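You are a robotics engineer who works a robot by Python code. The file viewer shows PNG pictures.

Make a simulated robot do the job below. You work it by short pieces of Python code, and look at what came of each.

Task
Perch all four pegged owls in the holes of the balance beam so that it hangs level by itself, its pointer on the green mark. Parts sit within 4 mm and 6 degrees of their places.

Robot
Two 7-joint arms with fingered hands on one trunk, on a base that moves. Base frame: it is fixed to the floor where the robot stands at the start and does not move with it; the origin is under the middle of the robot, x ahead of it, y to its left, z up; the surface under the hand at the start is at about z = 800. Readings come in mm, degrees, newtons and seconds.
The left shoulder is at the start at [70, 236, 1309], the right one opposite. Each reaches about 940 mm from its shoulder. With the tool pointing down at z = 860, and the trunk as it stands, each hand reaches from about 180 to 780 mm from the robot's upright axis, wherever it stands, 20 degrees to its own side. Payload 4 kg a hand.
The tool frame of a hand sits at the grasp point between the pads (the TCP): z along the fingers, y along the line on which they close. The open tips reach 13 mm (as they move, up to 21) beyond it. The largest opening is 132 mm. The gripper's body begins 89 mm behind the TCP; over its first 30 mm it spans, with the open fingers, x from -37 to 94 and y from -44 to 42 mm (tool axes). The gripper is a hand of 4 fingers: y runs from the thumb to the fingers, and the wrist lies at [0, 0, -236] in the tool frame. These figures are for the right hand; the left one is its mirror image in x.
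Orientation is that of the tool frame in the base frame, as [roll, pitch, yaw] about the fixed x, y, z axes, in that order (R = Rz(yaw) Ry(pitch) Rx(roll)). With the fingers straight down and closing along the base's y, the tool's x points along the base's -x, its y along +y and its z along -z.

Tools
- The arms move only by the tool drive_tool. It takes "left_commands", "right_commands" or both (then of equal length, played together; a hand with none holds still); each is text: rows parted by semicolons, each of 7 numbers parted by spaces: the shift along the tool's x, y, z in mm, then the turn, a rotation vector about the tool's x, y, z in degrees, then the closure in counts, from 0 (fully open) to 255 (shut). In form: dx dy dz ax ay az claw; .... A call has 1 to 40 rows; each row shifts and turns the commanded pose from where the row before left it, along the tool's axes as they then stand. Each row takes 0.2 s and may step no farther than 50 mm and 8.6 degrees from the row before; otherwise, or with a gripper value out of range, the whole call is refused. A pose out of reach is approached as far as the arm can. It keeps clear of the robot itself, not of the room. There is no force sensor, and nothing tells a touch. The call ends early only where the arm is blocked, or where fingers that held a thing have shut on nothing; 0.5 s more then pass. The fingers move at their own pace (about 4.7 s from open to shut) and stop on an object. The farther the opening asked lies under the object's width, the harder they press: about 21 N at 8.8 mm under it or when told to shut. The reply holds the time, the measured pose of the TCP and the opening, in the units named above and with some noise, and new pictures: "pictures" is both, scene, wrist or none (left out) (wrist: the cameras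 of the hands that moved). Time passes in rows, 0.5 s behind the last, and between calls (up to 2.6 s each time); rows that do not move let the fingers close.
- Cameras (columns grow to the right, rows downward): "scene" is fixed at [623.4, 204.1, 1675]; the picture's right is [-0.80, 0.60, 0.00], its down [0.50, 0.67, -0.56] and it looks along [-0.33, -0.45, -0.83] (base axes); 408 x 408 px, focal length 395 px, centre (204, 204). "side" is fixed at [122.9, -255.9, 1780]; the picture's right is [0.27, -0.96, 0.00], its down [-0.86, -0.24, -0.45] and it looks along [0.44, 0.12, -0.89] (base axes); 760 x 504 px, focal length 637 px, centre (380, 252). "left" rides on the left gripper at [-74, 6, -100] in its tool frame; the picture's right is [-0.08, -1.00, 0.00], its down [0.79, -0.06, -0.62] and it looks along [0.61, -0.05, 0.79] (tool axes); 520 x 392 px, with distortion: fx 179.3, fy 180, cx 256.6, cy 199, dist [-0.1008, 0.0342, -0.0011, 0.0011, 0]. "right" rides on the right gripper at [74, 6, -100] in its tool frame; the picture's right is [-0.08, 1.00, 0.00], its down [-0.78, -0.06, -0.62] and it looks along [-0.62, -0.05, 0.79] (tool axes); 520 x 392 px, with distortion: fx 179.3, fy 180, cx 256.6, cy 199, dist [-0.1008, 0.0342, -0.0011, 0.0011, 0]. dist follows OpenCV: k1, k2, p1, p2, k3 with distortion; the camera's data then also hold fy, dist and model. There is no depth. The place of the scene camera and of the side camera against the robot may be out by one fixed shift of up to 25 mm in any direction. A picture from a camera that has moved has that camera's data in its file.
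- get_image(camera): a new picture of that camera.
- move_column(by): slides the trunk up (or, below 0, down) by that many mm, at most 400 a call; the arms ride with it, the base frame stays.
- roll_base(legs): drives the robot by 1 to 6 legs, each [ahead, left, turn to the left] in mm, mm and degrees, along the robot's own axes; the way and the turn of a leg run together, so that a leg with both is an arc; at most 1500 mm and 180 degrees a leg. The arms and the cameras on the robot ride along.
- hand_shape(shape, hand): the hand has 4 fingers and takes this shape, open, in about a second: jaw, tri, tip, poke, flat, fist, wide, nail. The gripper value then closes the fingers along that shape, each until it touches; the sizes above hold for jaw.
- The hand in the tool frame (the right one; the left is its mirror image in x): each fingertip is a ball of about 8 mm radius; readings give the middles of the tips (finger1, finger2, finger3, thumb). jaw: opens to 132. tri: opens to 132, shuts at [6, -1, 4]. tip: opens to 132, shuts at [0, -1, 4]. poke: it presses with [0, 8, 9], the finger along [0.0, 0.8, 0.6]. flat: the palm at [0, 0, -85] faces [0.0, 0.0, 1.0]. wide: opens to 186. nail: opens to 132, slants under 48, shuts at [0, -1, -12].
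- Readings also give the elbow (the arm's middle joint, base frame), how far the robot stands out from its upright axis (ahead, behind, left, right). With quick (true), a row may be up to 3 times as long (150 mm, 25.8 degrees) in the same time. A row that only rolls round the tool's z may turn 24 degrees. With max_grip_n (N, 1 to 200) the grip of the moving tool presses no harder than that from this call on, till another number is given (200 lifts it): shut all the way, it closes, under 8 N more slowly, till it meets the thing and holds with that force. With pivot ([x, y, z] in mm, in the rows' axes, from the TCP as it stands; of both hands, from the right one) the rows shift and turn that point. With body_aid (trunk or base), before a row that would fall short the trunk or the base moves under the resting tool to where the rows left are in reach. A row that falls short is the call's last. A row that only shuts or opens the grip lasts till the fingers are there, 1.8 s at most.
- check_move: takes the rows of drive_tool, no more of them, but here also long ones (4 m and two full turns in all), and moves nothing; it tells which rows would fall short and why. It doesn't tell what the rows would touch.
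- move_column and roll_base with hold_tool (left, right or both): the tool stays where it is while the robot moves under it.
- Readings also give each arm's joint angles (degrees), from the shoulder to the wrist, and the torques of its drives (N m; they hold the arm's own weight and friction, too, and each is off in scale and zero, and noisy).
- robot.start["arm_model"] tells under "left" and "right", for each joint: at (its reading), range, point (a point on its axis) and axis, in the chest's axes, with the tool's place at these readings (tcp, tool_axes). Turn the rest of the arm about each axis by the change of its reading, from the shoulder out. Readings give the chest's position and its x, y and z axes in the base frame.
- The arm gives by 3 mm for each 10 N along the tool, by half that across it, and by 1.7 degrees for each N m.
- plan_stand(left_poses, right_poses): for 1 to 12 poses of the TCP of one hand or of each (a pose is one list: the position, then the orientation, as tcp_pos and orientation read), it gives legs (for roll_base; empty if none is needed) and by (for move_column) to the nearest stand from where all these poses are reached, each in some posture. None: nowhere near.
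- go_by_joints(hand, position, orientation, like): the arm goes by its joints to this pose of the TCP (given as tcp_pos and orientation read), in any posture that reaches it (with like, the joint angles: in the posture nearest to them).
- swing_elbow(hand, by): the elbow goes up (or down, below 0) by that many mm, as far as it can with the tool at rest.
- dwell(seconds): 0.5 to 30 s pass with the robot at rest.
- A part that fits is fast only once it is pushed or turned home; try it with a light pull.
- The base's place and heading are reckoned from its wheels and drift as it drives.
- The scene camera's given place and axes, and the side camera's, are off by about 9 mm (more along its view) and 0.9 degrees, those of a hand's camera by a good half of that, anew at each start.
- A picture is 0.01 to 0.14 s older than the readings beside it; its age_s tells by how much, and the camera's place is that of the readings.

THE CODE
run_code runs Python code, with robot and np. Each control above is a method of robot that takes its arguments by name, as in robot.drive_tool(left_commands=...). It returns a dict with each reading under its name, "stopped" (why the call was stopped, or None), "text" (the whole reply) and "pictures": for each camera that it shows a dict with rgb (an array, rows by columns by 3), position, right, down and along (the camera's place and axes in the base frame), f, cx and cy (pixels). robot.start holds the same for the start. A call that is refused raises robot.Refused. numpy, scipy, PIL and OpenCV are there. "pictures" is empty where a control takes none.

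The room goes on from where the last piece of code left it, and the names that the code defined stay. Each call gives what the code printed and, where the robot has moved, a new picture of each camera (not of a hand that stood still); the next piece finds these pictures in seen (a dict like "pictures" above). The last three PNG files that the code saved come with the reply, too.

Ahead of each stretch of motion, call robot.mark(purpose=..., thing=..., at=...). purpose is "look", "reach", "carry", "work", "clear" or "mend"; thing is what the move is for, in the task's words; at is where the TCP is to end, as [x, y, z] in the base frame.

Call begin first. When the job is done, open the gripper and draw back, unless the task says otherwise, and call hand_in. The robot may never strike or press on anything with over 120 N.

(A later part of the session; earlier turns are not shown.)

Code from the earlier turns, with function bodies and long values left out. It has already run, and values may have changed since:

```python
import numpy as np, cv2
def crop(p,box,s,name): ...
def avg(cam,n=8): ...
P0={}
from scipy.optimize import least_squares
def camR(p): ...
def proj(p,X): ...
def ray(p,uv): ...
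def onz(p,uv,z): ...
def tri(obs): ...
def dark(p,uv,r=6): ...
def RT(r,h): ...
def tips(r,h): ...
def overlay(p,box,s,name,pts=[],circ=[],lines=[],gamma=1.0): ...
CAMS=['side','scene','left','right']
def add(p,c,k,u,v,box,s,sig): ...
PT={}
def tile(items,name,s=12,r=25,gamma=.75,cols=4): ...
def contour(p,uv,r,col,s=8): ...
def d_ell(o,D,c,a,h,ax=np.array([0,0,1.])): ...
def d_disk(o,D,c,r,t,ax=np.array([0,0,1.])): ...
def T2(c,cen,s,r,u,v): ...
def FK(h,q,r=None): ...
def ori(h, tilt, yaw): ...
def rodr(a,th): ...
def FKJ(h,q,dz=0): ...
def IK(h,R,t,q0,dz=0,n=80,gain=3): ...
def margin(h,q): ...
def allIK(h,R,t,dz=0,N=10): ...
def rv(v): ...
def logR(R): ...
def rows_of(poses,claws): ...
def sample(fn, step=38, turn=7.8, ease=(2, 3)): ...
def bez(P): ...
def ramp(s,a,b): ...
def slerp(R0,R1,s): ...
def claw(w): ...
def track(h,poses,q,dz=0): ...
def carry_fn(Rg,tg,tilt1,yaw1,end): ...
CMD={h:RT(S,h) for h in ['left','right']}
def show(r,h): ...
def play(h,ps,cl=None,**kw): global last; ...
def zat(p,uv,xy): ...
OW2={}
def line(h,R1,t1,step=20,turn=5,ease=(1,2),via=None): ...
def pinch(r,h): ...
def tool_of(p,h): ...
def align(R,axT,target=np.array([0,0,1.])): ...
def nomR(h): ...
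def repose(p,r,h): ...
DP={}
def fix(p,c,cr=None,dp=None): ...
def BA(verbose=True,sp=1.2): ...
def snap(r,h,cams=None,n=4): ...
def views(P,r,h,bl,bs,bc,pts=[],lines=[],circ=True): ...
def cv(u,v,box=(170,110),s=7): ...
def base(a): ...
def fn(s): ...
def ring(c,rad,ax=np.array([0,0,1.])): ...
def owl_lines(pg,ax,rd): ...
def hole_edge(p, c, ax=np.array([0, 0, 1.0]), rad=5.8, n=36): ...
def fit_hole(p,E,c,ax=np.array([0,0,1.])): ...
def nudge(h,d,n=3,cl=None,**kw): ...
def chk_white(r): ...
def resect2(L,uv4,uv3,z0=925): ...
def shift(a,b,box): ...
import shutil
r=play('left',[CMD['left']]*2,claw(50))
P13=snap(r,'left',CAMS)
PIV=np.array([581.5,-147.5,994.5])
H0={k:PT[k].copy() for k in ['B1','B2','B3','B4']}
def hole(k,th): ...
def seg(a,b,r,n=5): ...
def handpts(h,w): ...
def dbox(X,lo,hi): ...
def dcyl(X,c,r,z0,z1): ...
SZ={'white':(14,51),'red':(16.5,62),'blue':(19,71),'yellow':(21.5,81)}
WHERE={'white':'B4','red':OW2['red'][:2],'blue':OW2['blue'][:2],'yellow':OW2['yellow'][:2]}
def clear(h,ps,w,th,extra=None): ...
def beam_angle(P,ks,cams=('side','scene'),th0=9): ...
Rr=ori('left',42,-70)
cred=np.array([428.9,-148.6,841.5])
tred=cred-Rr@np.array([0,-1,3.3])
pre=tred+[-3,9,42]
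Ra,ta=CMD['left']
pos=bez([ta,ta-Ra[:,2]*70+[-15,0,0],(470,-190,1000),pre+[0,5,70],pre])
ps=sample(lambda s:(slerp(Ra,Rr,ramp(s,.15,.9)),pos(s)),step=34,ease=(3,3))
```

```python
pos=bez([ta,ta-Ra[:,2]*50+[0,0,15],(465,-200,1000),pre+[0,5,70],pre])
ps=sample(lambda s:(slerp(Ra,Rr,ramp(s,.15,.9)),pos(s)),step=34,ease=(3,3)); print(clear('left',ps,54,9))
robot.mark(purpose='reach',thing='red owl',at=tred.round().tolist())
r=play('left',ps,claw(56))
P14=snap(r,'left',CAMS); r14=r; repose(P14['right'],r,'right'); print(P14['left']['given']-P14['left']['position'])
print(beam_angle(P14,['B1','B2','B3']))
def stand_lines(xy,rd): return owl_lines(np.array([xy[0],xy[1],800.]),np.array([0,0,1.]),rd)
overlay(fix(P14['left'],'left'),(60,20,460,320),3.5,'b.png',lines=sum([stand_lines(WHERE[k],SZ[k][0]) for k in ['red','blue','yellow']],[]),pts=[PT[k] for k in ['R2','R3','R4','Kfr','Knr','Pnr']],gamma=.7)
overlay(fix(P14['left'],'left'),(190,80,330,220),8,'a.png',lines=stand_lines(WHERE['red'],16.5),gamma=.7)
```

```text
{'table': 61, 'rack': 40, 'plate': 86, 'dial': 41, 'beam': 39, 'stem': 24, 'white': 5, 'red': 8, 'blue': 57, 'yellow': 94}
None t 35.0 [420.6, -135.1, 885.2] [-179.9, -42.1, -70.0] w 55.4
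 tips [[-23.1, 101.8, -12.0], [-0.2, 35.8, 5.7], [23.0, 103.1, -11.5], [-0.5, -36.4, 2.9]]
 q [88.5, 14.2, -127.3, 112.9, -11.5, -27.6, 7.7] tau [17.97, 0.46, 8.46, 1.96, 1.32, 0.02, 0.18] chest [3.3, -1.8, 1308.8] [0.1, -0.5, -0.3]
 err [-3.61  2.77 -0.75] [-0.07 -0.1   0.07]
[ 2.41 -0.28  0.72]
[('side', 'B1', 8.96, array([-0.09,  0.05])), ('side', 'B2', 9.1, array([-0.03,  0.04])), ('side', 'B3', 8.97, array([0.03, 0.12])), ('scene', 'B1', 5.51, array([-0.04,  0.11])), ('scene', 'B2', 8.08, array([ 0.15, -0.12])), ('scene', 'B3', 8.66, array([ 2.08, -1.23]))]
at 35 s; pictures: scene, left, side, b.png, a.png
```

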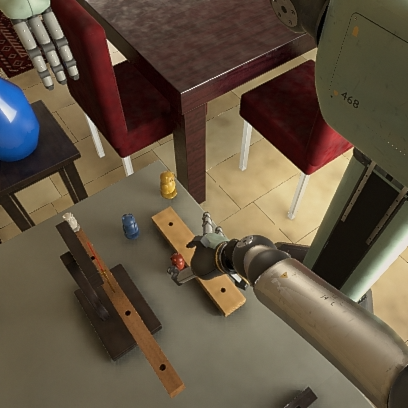

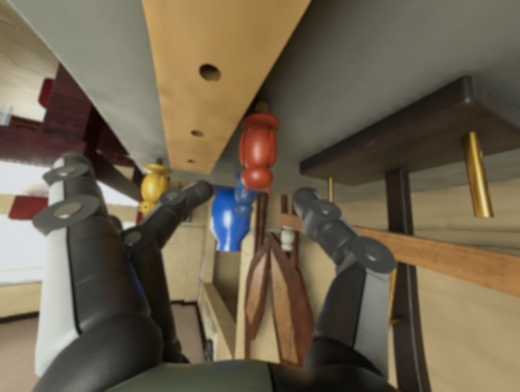

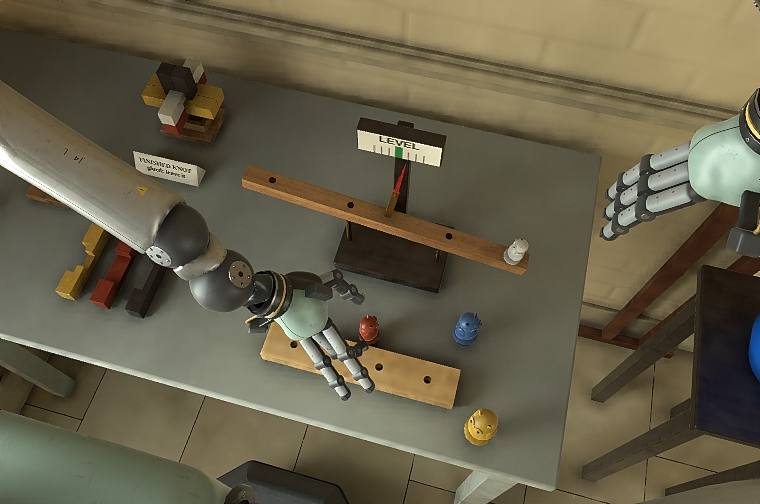

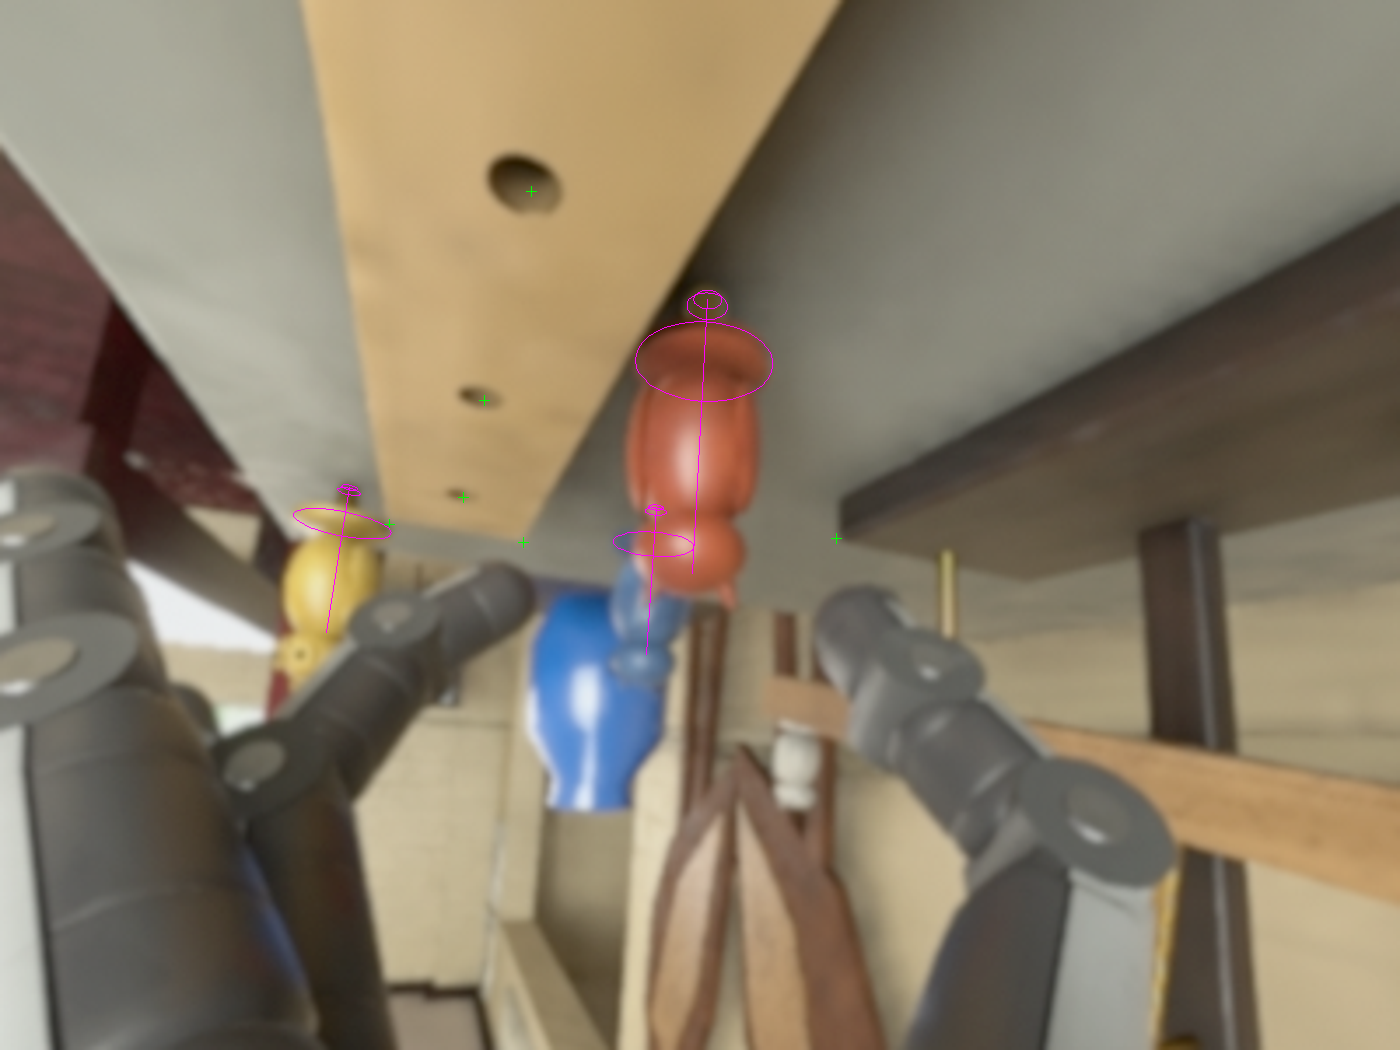

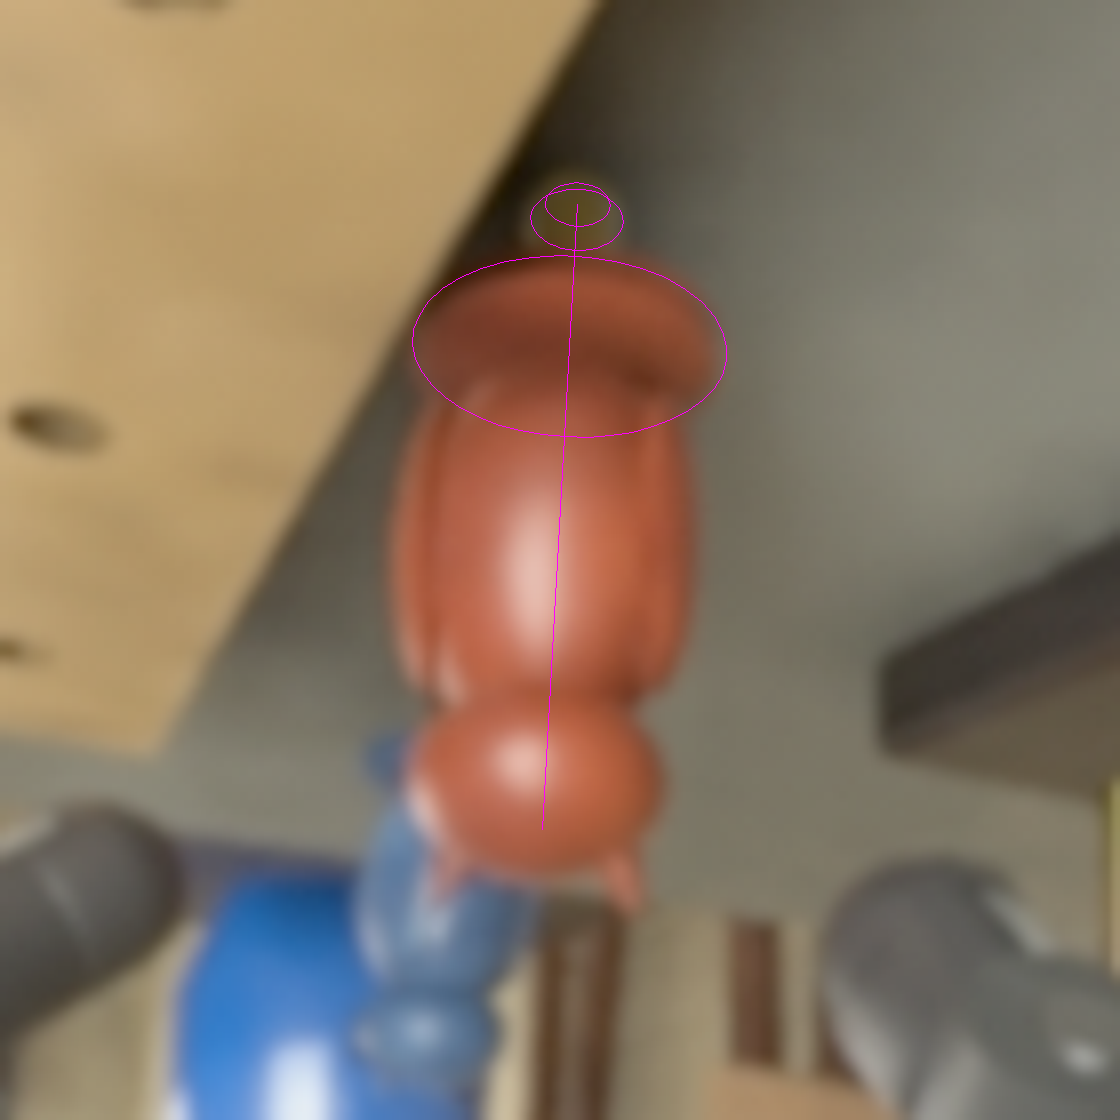

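```python
def locate(p,h,obs,sig=.5):
    def f(x):
        q=fix(p,h,dp=x); return np.concatenate([(proj(q,X)[0]-uv)/(s if s else sig) for X,uv,s in obs]+[x/np.array([2,2,2,.15,.15,.15])])
    s=least_squares(f,np.zeros(6),loss='soft_l1'); DP[id(p)]=s.x; print('pose offset',s.x,'res',s.fun[:-6].round(1)); return s.x[:3]
bx=(60,20)
ob=[('R2',525,184,.4),('R3',479,397,.4),('R4',460,494,.5),('Kfr',524,540,1),('Knr',386,523,1),('Pnr',840,537,1)]
for k,u,v,s in ob: add(P14['left'],'left',k,u,v,bx,3.5,s)
off=locate(P14['left'],'left',[(PT[k],cv(u,v,bx,3.5),s) for k,u,v,s in ob])
F={c:fix(P14[c],c) for c in P14}; F0={c:fix(P0[c],c) for c in CAMS}; L=F['left']; b8=(190,80)
hd,e=tri([(L,cv(536,782,b8,8)),T2('side',(369,330),12,25,295,228),T2('scene',(178,263),15,20,290,240)]); print('head',hd,e)
dk,e=tri([(L,cv(565,345,b8,8)),T2('side',(369,330),12,25,301,362),T2('scene',(178,263),15,20,313,372)]); print('disk',dk,e)
def atxy(p,uv,xy):
    d=ray(p,uv); s=(np.array(xy[:2])-p['position'][:2])@d[:2]/(d[:2]@d[:2]); return p['position']+d*s,s
for n,uv,w in [('body',(543,565),308),('head',(536,782),255),('disk',(565,345),298),('peg',(573,205),92),('top',(533,872),0)]:
    X,s=atxy(L,cv(*uv,b8,8),hd); a=ray(L,cv(uv[0]-w/2,uv[1],b8,8));b=ray(L,cv(uv[0]+w/2,uv[1],b8,8)); print(n,X,np.linalg.norm(a-b)*s)
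for col,items in [('blue',[('head',(642,662),64),('body',(648,600),79)]),('yellow',[('body',(332,585),100),('disk',(342,526),98)])]:
    for n,uv,w in items:
        X,s=atxy(L,cv(*uv,bx,3.5),WHERE[col]); a=ray(L,cv(uv[0]-w/2,uv[1],bx,3.5));b=ray(L,cv(uv[0]+w/2,uv[1],bx,3.5)); print(col,n,X,np.linalg.norm(a-b)*s)
print(pinch(r14,'left')+off)
overlay(L,(130,145,270,235),10,'a.png',gamma=.8)
overlay(F['side'],(320,270,420,410),8,'c.png',circ=[(x+off,8) for x in tips(r14,'left')],gamma=.6)
```

```text
pose offset [ 1.19 -0.78  0.18 -0.04 -0.01  0.01] res [-0.1 -0.1  0.5 -0.1  0.3  0.5 -0.8  0.1  0.2 -0.2 -1.5  0.1]
head [ 429.3  -148.51  865.75] [array([ 0.2, -0. ]), array([-0. ,  0.1]), array([ 0.1, -0.5])]
disk [ 429.35 -148.52  818.12] [array([-0.2, -0.1]), array([-0.1, -0.4]), array([-0.3, -0.1])]
body [ 428.65 -148.78  843.17] 30.84704757091404
head [ 429.16 -148.57  865.79] 24.743712007377862
disk [ 429.53 -148.42  818.23] 31.05605104379987
peg [ 429.52 -148.42  801.17] 9.893537137508678
top [ 429.35 -148.49  874.75] 0.0
blue head [ 468.4  -292.1   874.19] 28.865785511120446
blue body [ 469.18 -291.84  845.54] 36.23143984008862
yellow body [ 331.37 -341.48  848.23] 42.21928688522311
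yellow disk [ 331.59 -341.52  819.77] 42.34835422523031
[ 422.98 -138.24  881.95]
at 35 s; pictures: a.png, c.png
```

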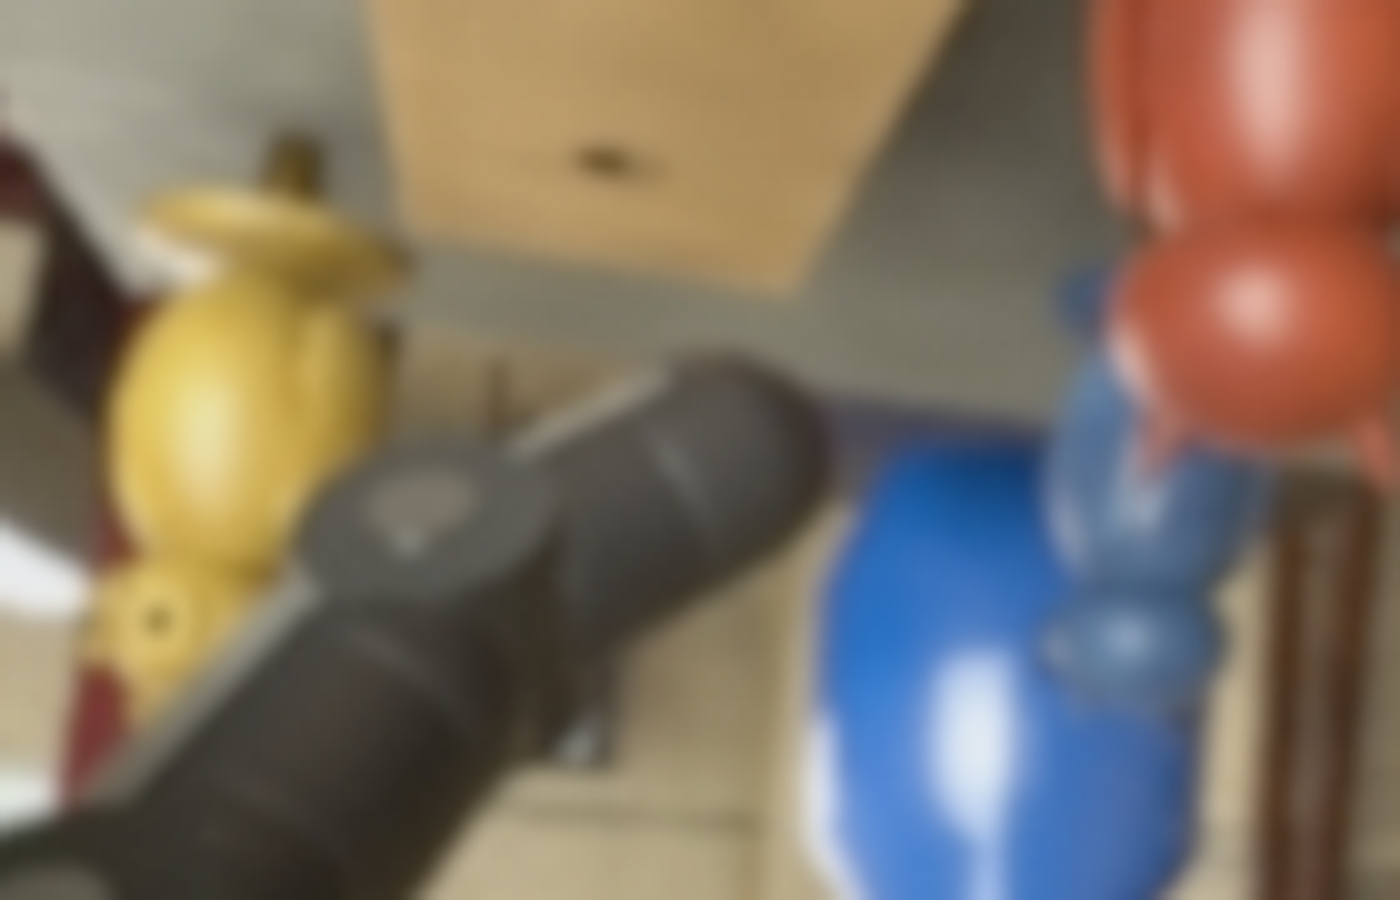

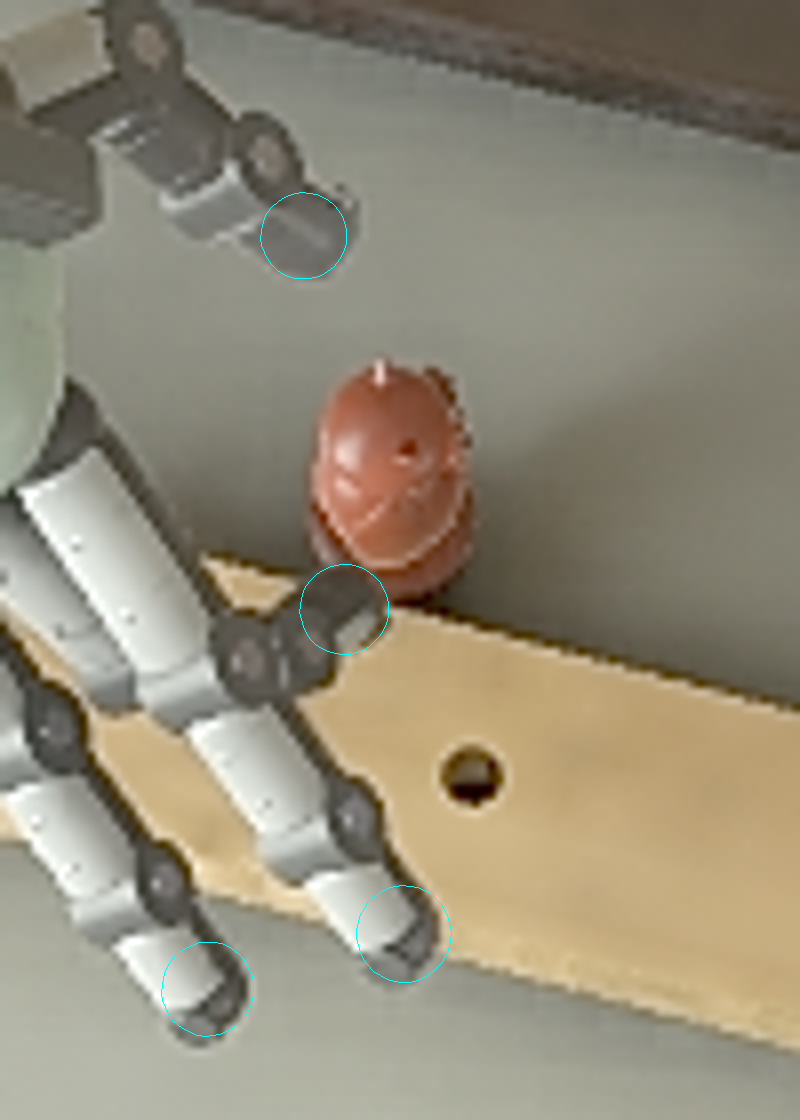

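```python
Ra,ta=CMD['left']; tb=ta+np.array([6.8,-10.8,-40])
ps=line('left',Ra,tb,step=14,via=[ta+[6,-7,-12]])
r=play('left',ps,np.linspace(claw(54),claw(44),len(ps)-1))
P15=snap(r,'left'); r15=r; print(P15['left']['given']-P15['left']['position'],pinch(r,'left'))
overlay(fix(P15['left'],'left'),(60,60,460,300),3.5,'b.png',lines=stand_lines(hd,15.5),pts=[PT[k] for k in ['R2','R3','R4','Kfr','Knr','Pnr']],gamma=.7)
views(P15,r,'left',(170,110,340,260),(315,280),(140,225),lines=stand_lines(hd,15.5))
```

```text
None t 36.5 [431.5, -146.7, 845.4] [-179.9, -42.1, -70.0] w 43.1
 tips [[-23.1, 101.8, -12.0], [0.5, 27.7, 4.9], [23.0, 101.7, -11.9], [-0.2, -30.6, 2.8]]
 q [81.1, 13.0, -125.8, 105.3, -10.3, -26.3, 1.8] tau [17.63, -0.53, 8.61, 2.15, 1.49, 0.05, 0.15] chest [3.3, -1.8, 1309.2] [0.1, -0.5, -0.3]
 err [ 0.49  1.97 -0.55] [-0.07 -0.1   0.07]
[1.31 0.22 0.82] [ 433.79 -148.73  842.65]
at 36 s; pictures: scene, left, side, b.png, a.png, c.png
```

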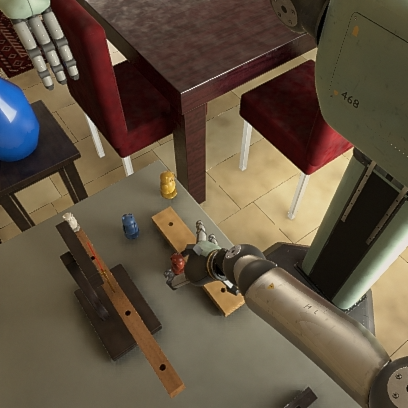

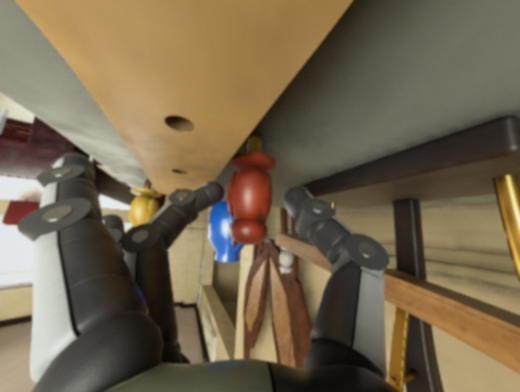

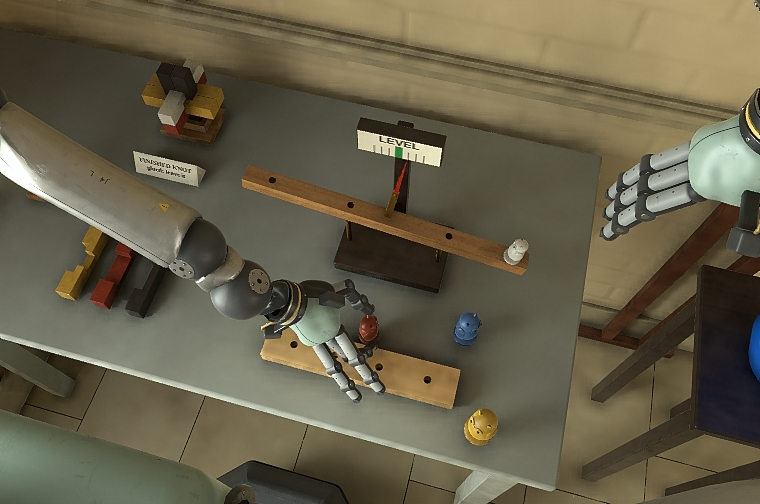

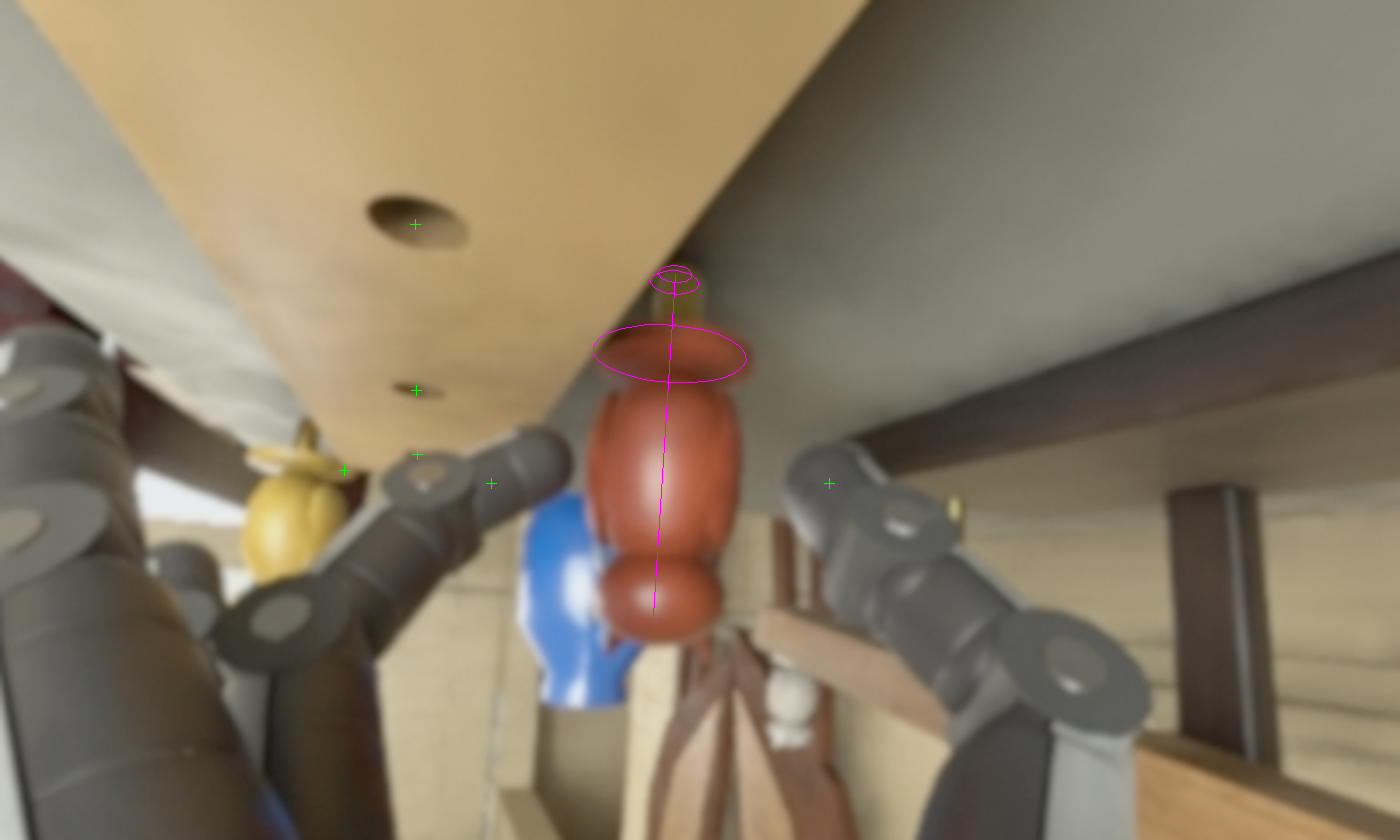

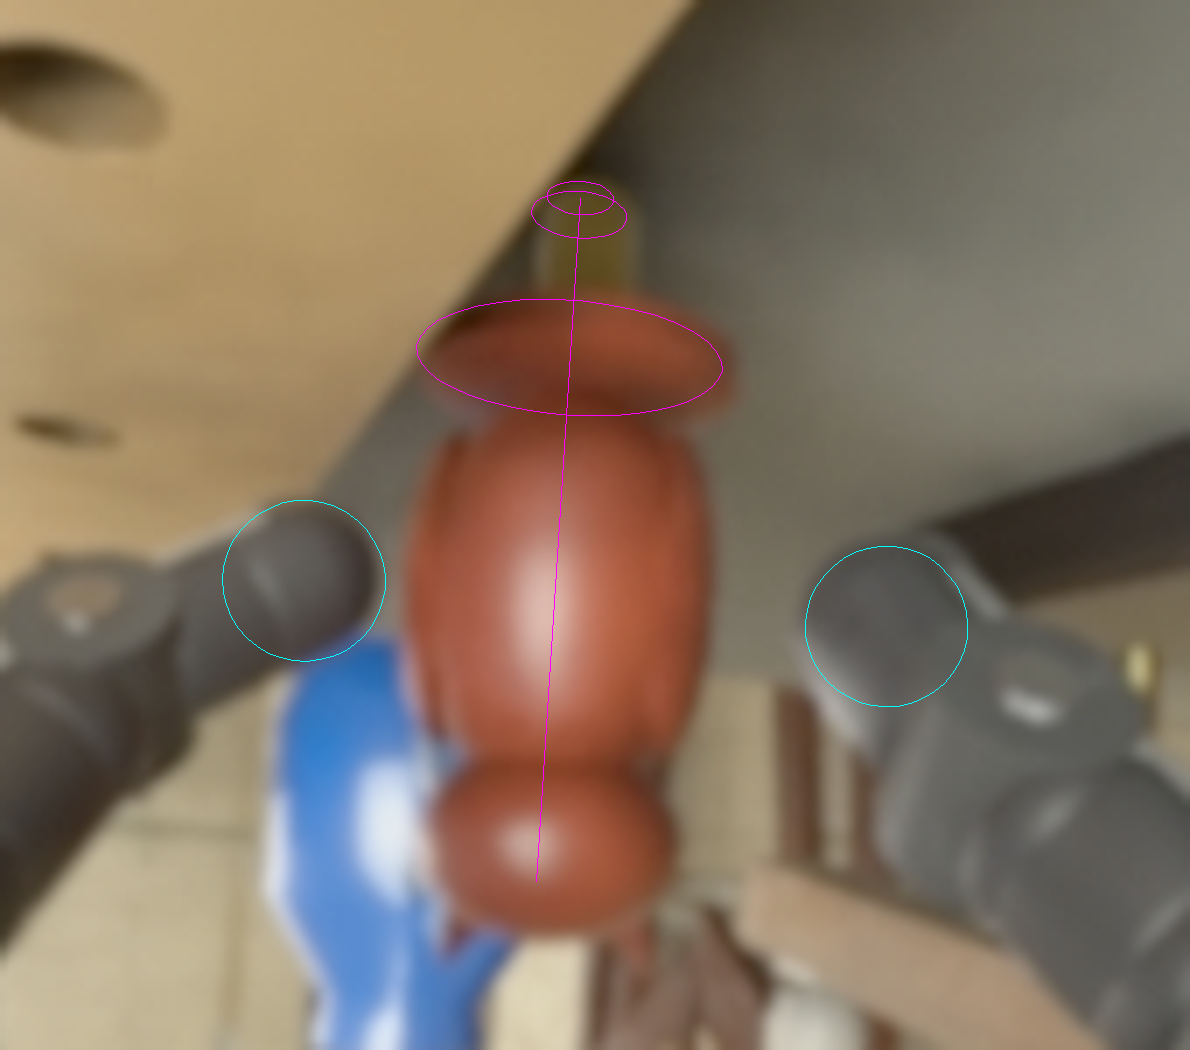

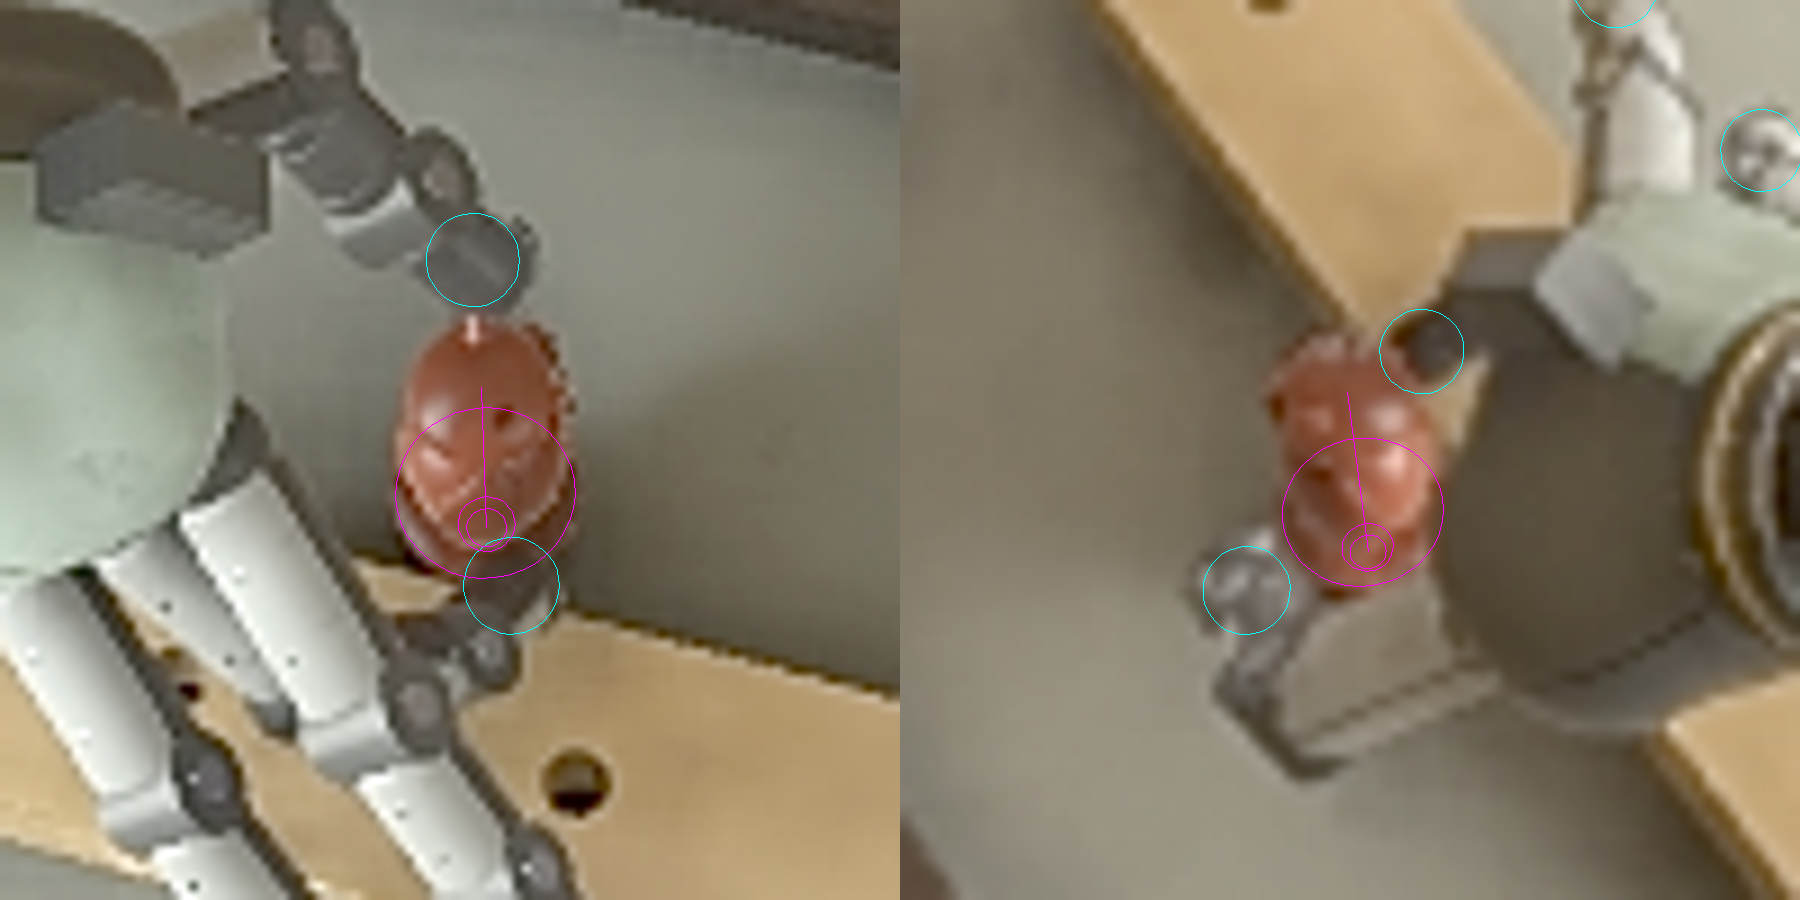

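```python
Ra,ta=CMD['left']; tb=ta+2.2*Ra[:,1]-.6*np.array([.34,-.94,0])+[0,0,-.5]
r=play('left',[CMD['left'],(Ra,tb),(Ra,tb),(Ra,tb)],[claw(42),255,255],max_grip_n=5)
P16=snap(r,'left'); r16=r; print(P16['left']['given']-P16['left']['position'],pinch(r,'left'))
views(P16,r,'left',(170,110,340,260),(315,280),(140,225),lines=stand_lines(hd,15.5))
```

```text
None t 38.4 [428.3, -148.5, 844.7] [-179.9, -42.1, -70.0] w 22.9
 tips [[-23.0, 91.5, -3.6], [-0.5, 18.3, 5.8], [22.9, 89.9, -2.8], [0.0, -23.3, 3.6]]
 q [81.0, 12.9, -125.8, 105.6, -10.2, -26.7, 1.8] tau [18.27, -0.69, 8.64, 2.38, 1.48, 0.15, 0.18] chest [3.3, -2.0, 1309.2] [0.1, -0.5, -0.3]
 err [-0.43  0.36 -0.75] [-0.07 -0.1   0.07]
[1.41 0.72 0.82] [ 431.67 -150.43  841.05]
at 38 s; pictures: scene, left, side, a.png, c.png
```

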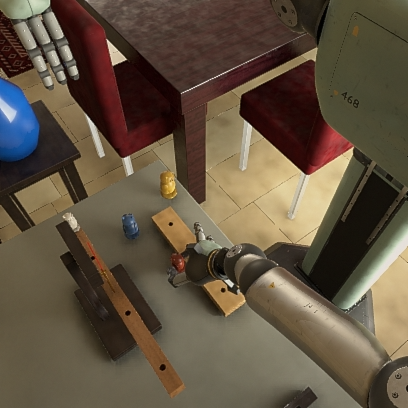

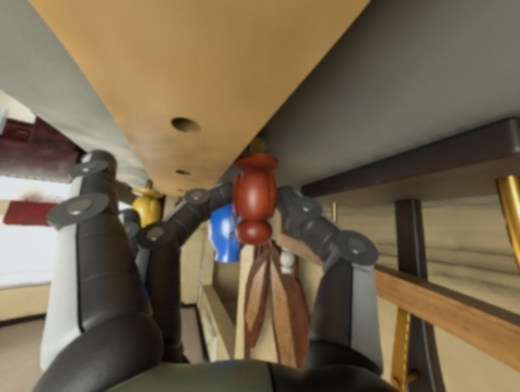

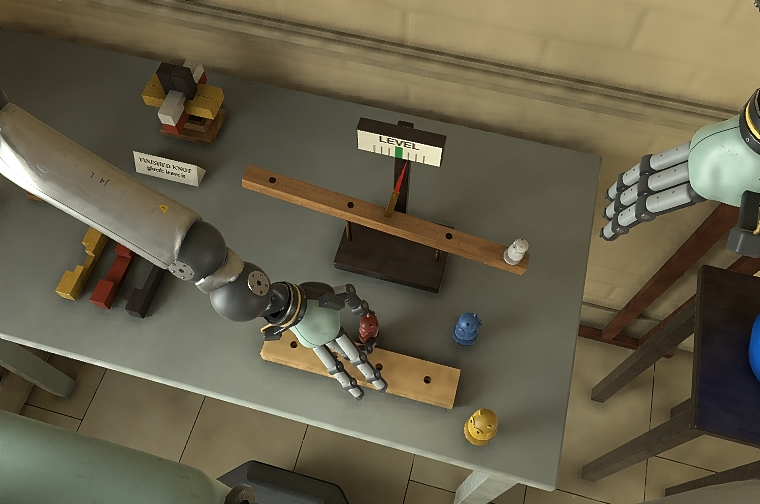

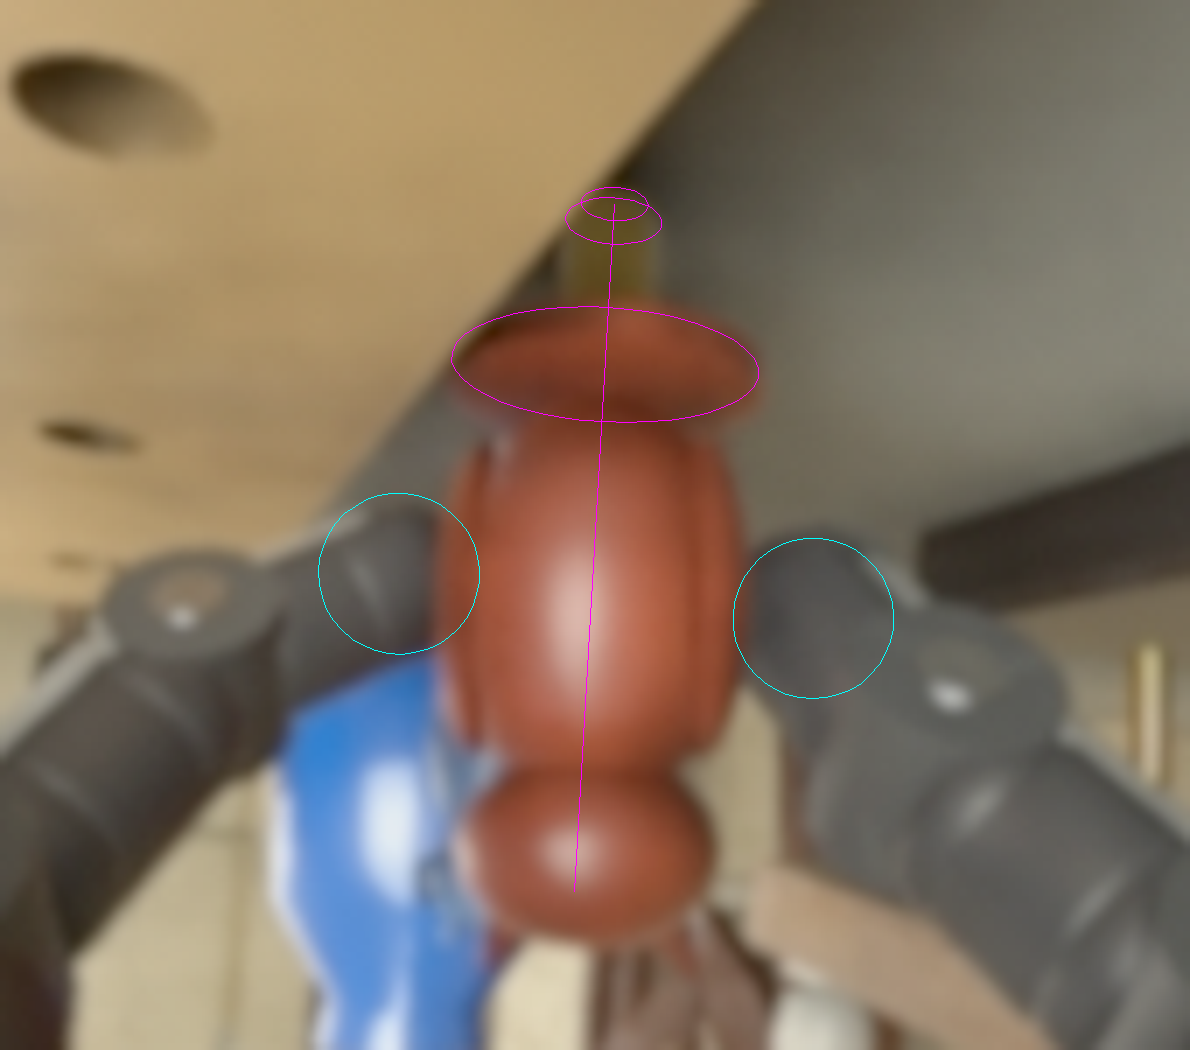

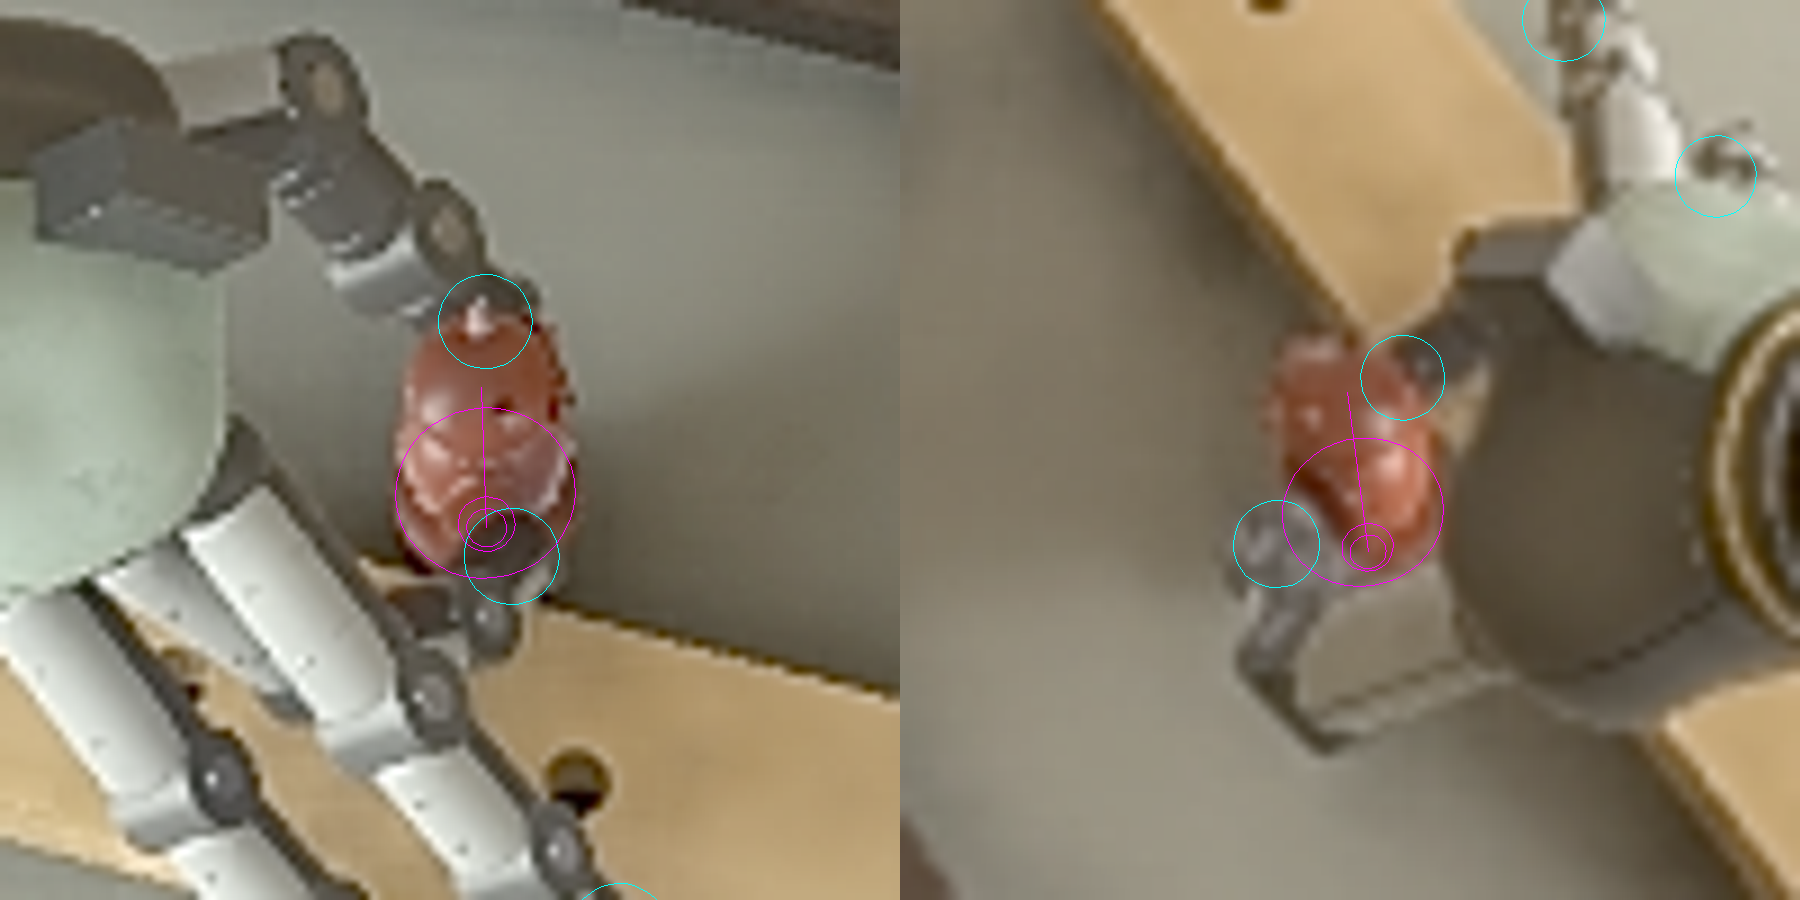

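```python
off=locate(P16['left'],'left',[(PT['R2'],cv(112,108),.5),(PT['R3'],cv(91,436),.5),(PT['R4'],cv(88,562),.8),(np.array([429.3,-148.5,799.5]),cv(616,200),.7)])
F={c:fix(P16[c],c) for c in P16}; L=F['left']
hd2,e=tri([(L,cv(586,853)),(F['side'],cv(482,392,(315,280),9)),(F['scene'],cv(445,413,(140,225),12))]); print(hd2,e)
pg=np.array([429.3,-148.5,799.]); pg=atxy(L,cv(616,200),pg)[0]; print(pg); pg[2]=799
Rm,tm=RT(r16,'left'); tm=tm+off
axT=Rm.T@(hd2-pg); axT/=np.linalg.norm(axT); pegT=Rm.T@(pg-tm); print(axT,pegT)
th=9.; up=rv([th,0,0])[:,2]
Re=align(rv([th,0,0])@ori('left',42,-55),axT,up); te=hole('B2',th)+up*12-Re@pegT
Ra,ta=CMD['left']
pos=bez([ta,ta+[2,0,90],ta+[10,20,170],te+[-50,15,35],te])
ps=sample(lambda s:(slerp(Ra,Re,ramp(s,.15,.95)),pos(s)),step=28,ease=(5,3)); print(len(ps),[p[1].round().tolist() for p in ps[:6]])
WHERE['red']=None
ex=np.array([np.r_[pegT+axT*4,4],np.r_[pegT+axT*40,16],np.r_[pegT+axT*66,14]])
print(clear('left',ps[2:],24,9,ex),clear('left',[(Re,te),(Re,te-30*up)],50,9)); print(robot.check_move(left_commands=rows_of(ps+[(Re,te-30*up)],255))['text'])
```

```text
pose offset [ 0.31  0.06 -0.12 -0.05  0.01 -0.06] res [ 0.4 -0.2 -0.1  0.4 -0.7  0.2 -0.5 -0.1]
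[ 430.28 -148.03  866.22] [array([ 0.1, -0.1]), array([-0.2, -0.2]), array([ 0.1, -0.6])]
[ 429.54 -148.41  799.52]
[ 0.67 -0.01 -0.74] [-30.35  -0.82  34.01]
16 [[429.0, -149.0, 845.0], [429.0, -149.0, 850.0], [429.0, -149.0, 858.0], [430.0, -148.0, 871.0], [431.0, -147.0, 888.0], [433.0, -144.0, 909.0]]
{'table': 16, 'rack': 15, 'plate': 80, 'dial': 34, 'beam': 11, 'stem': 30, 'white': 180, 'blue': 114, 'yellow': 118} {'table': 130, 'rack': 131, 'plate': 117, 'dial': 36, 'beam': 16, 'stem': 29, 'white': 178, 'blue': 139, 'yellow': 233}
every row is in reach
left fingertips at the last pose, as now bent (base frame): [[494.0, -117.0, 941.0], [568.0, -96.0, 954.0], [514.0, -150.0, 967.0], [601.0, -72.0, 960.0]]
at 38 s; pictures: scene, side
```

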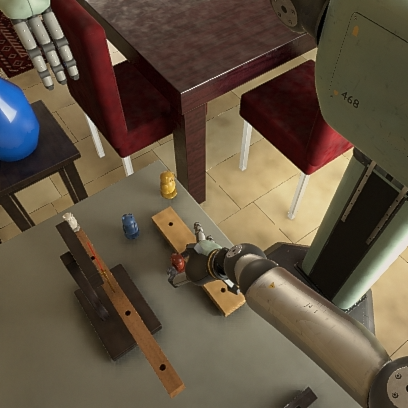

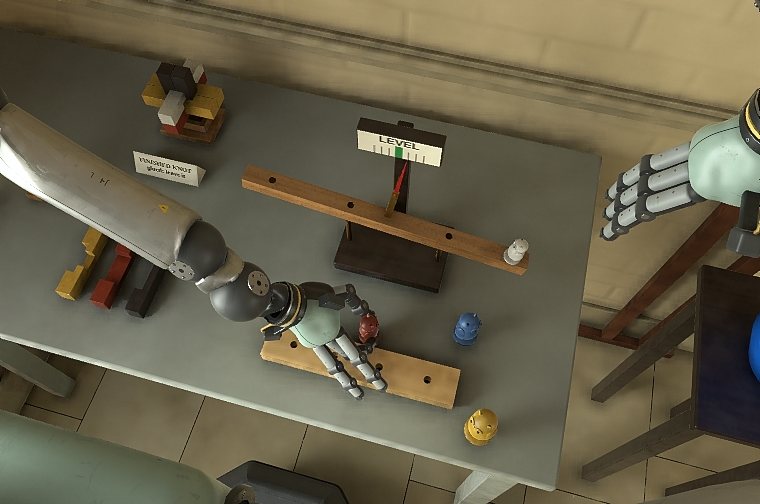

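```python
robot.mark(purpose='carry',thing='red owl',at=(te-30*up).round().tolist())
r=play('left',ps,255)
def hover(r,h,k,th,rd,bs,bc,others=[]):
    P=snap(r,h); print('given-read',P[h]['given']-P[h]['position']); R,t=RT(r,h); up=rv([th,0,0])[:,2]
    Ls=owl_lines(t+R@pegT,R@axT,rd)+[ring(hole(x,th),5.3,up) for x in [k]+others]
    print('peg',t+R@pegT,'hole',hole(k,th))
    views(P,r,h,(170,85,340,265),bs,bc,lines=Ls,circ=False)
    overlay(P[h],(220,95,300,175),12,'b.png',gamma=.7); return P
P17=hover(r,'left','B2',9,15.5,(300,130),(80,260),['B1','B3']); r17=r
```

```text
None t 41.9 [582.4, -84.8, 991.8] [-172.6, -34.6, -59.4] w 22.8
 tips [[-23.0, 81.7, 1.7], [0.1, 19.2, 5.8], [22.6, 81.8, 0.8], [0.0, -23.3, 3.6]]
 q [101.3, 15.9, -114.9, 102.1, -38.5, -15.6, 25.4] tau [21.35, 1.31, 9.28, -1.34, 1.11, -0.3, 0.16] chest [3.8, -1.9, 1308.7] [0.1, -0.5, -0.3]
 err [2.37 4.09 0.65] [-0.08 -0.26  0.23]
given-read [-0.54 -2.04 -0.17]
peg [583.88 -77.09 946.89] hole [581.34 -79.25 934.4 ]
at 42 s; pictures: scene, left, side, a.png, c.png, b.png
```

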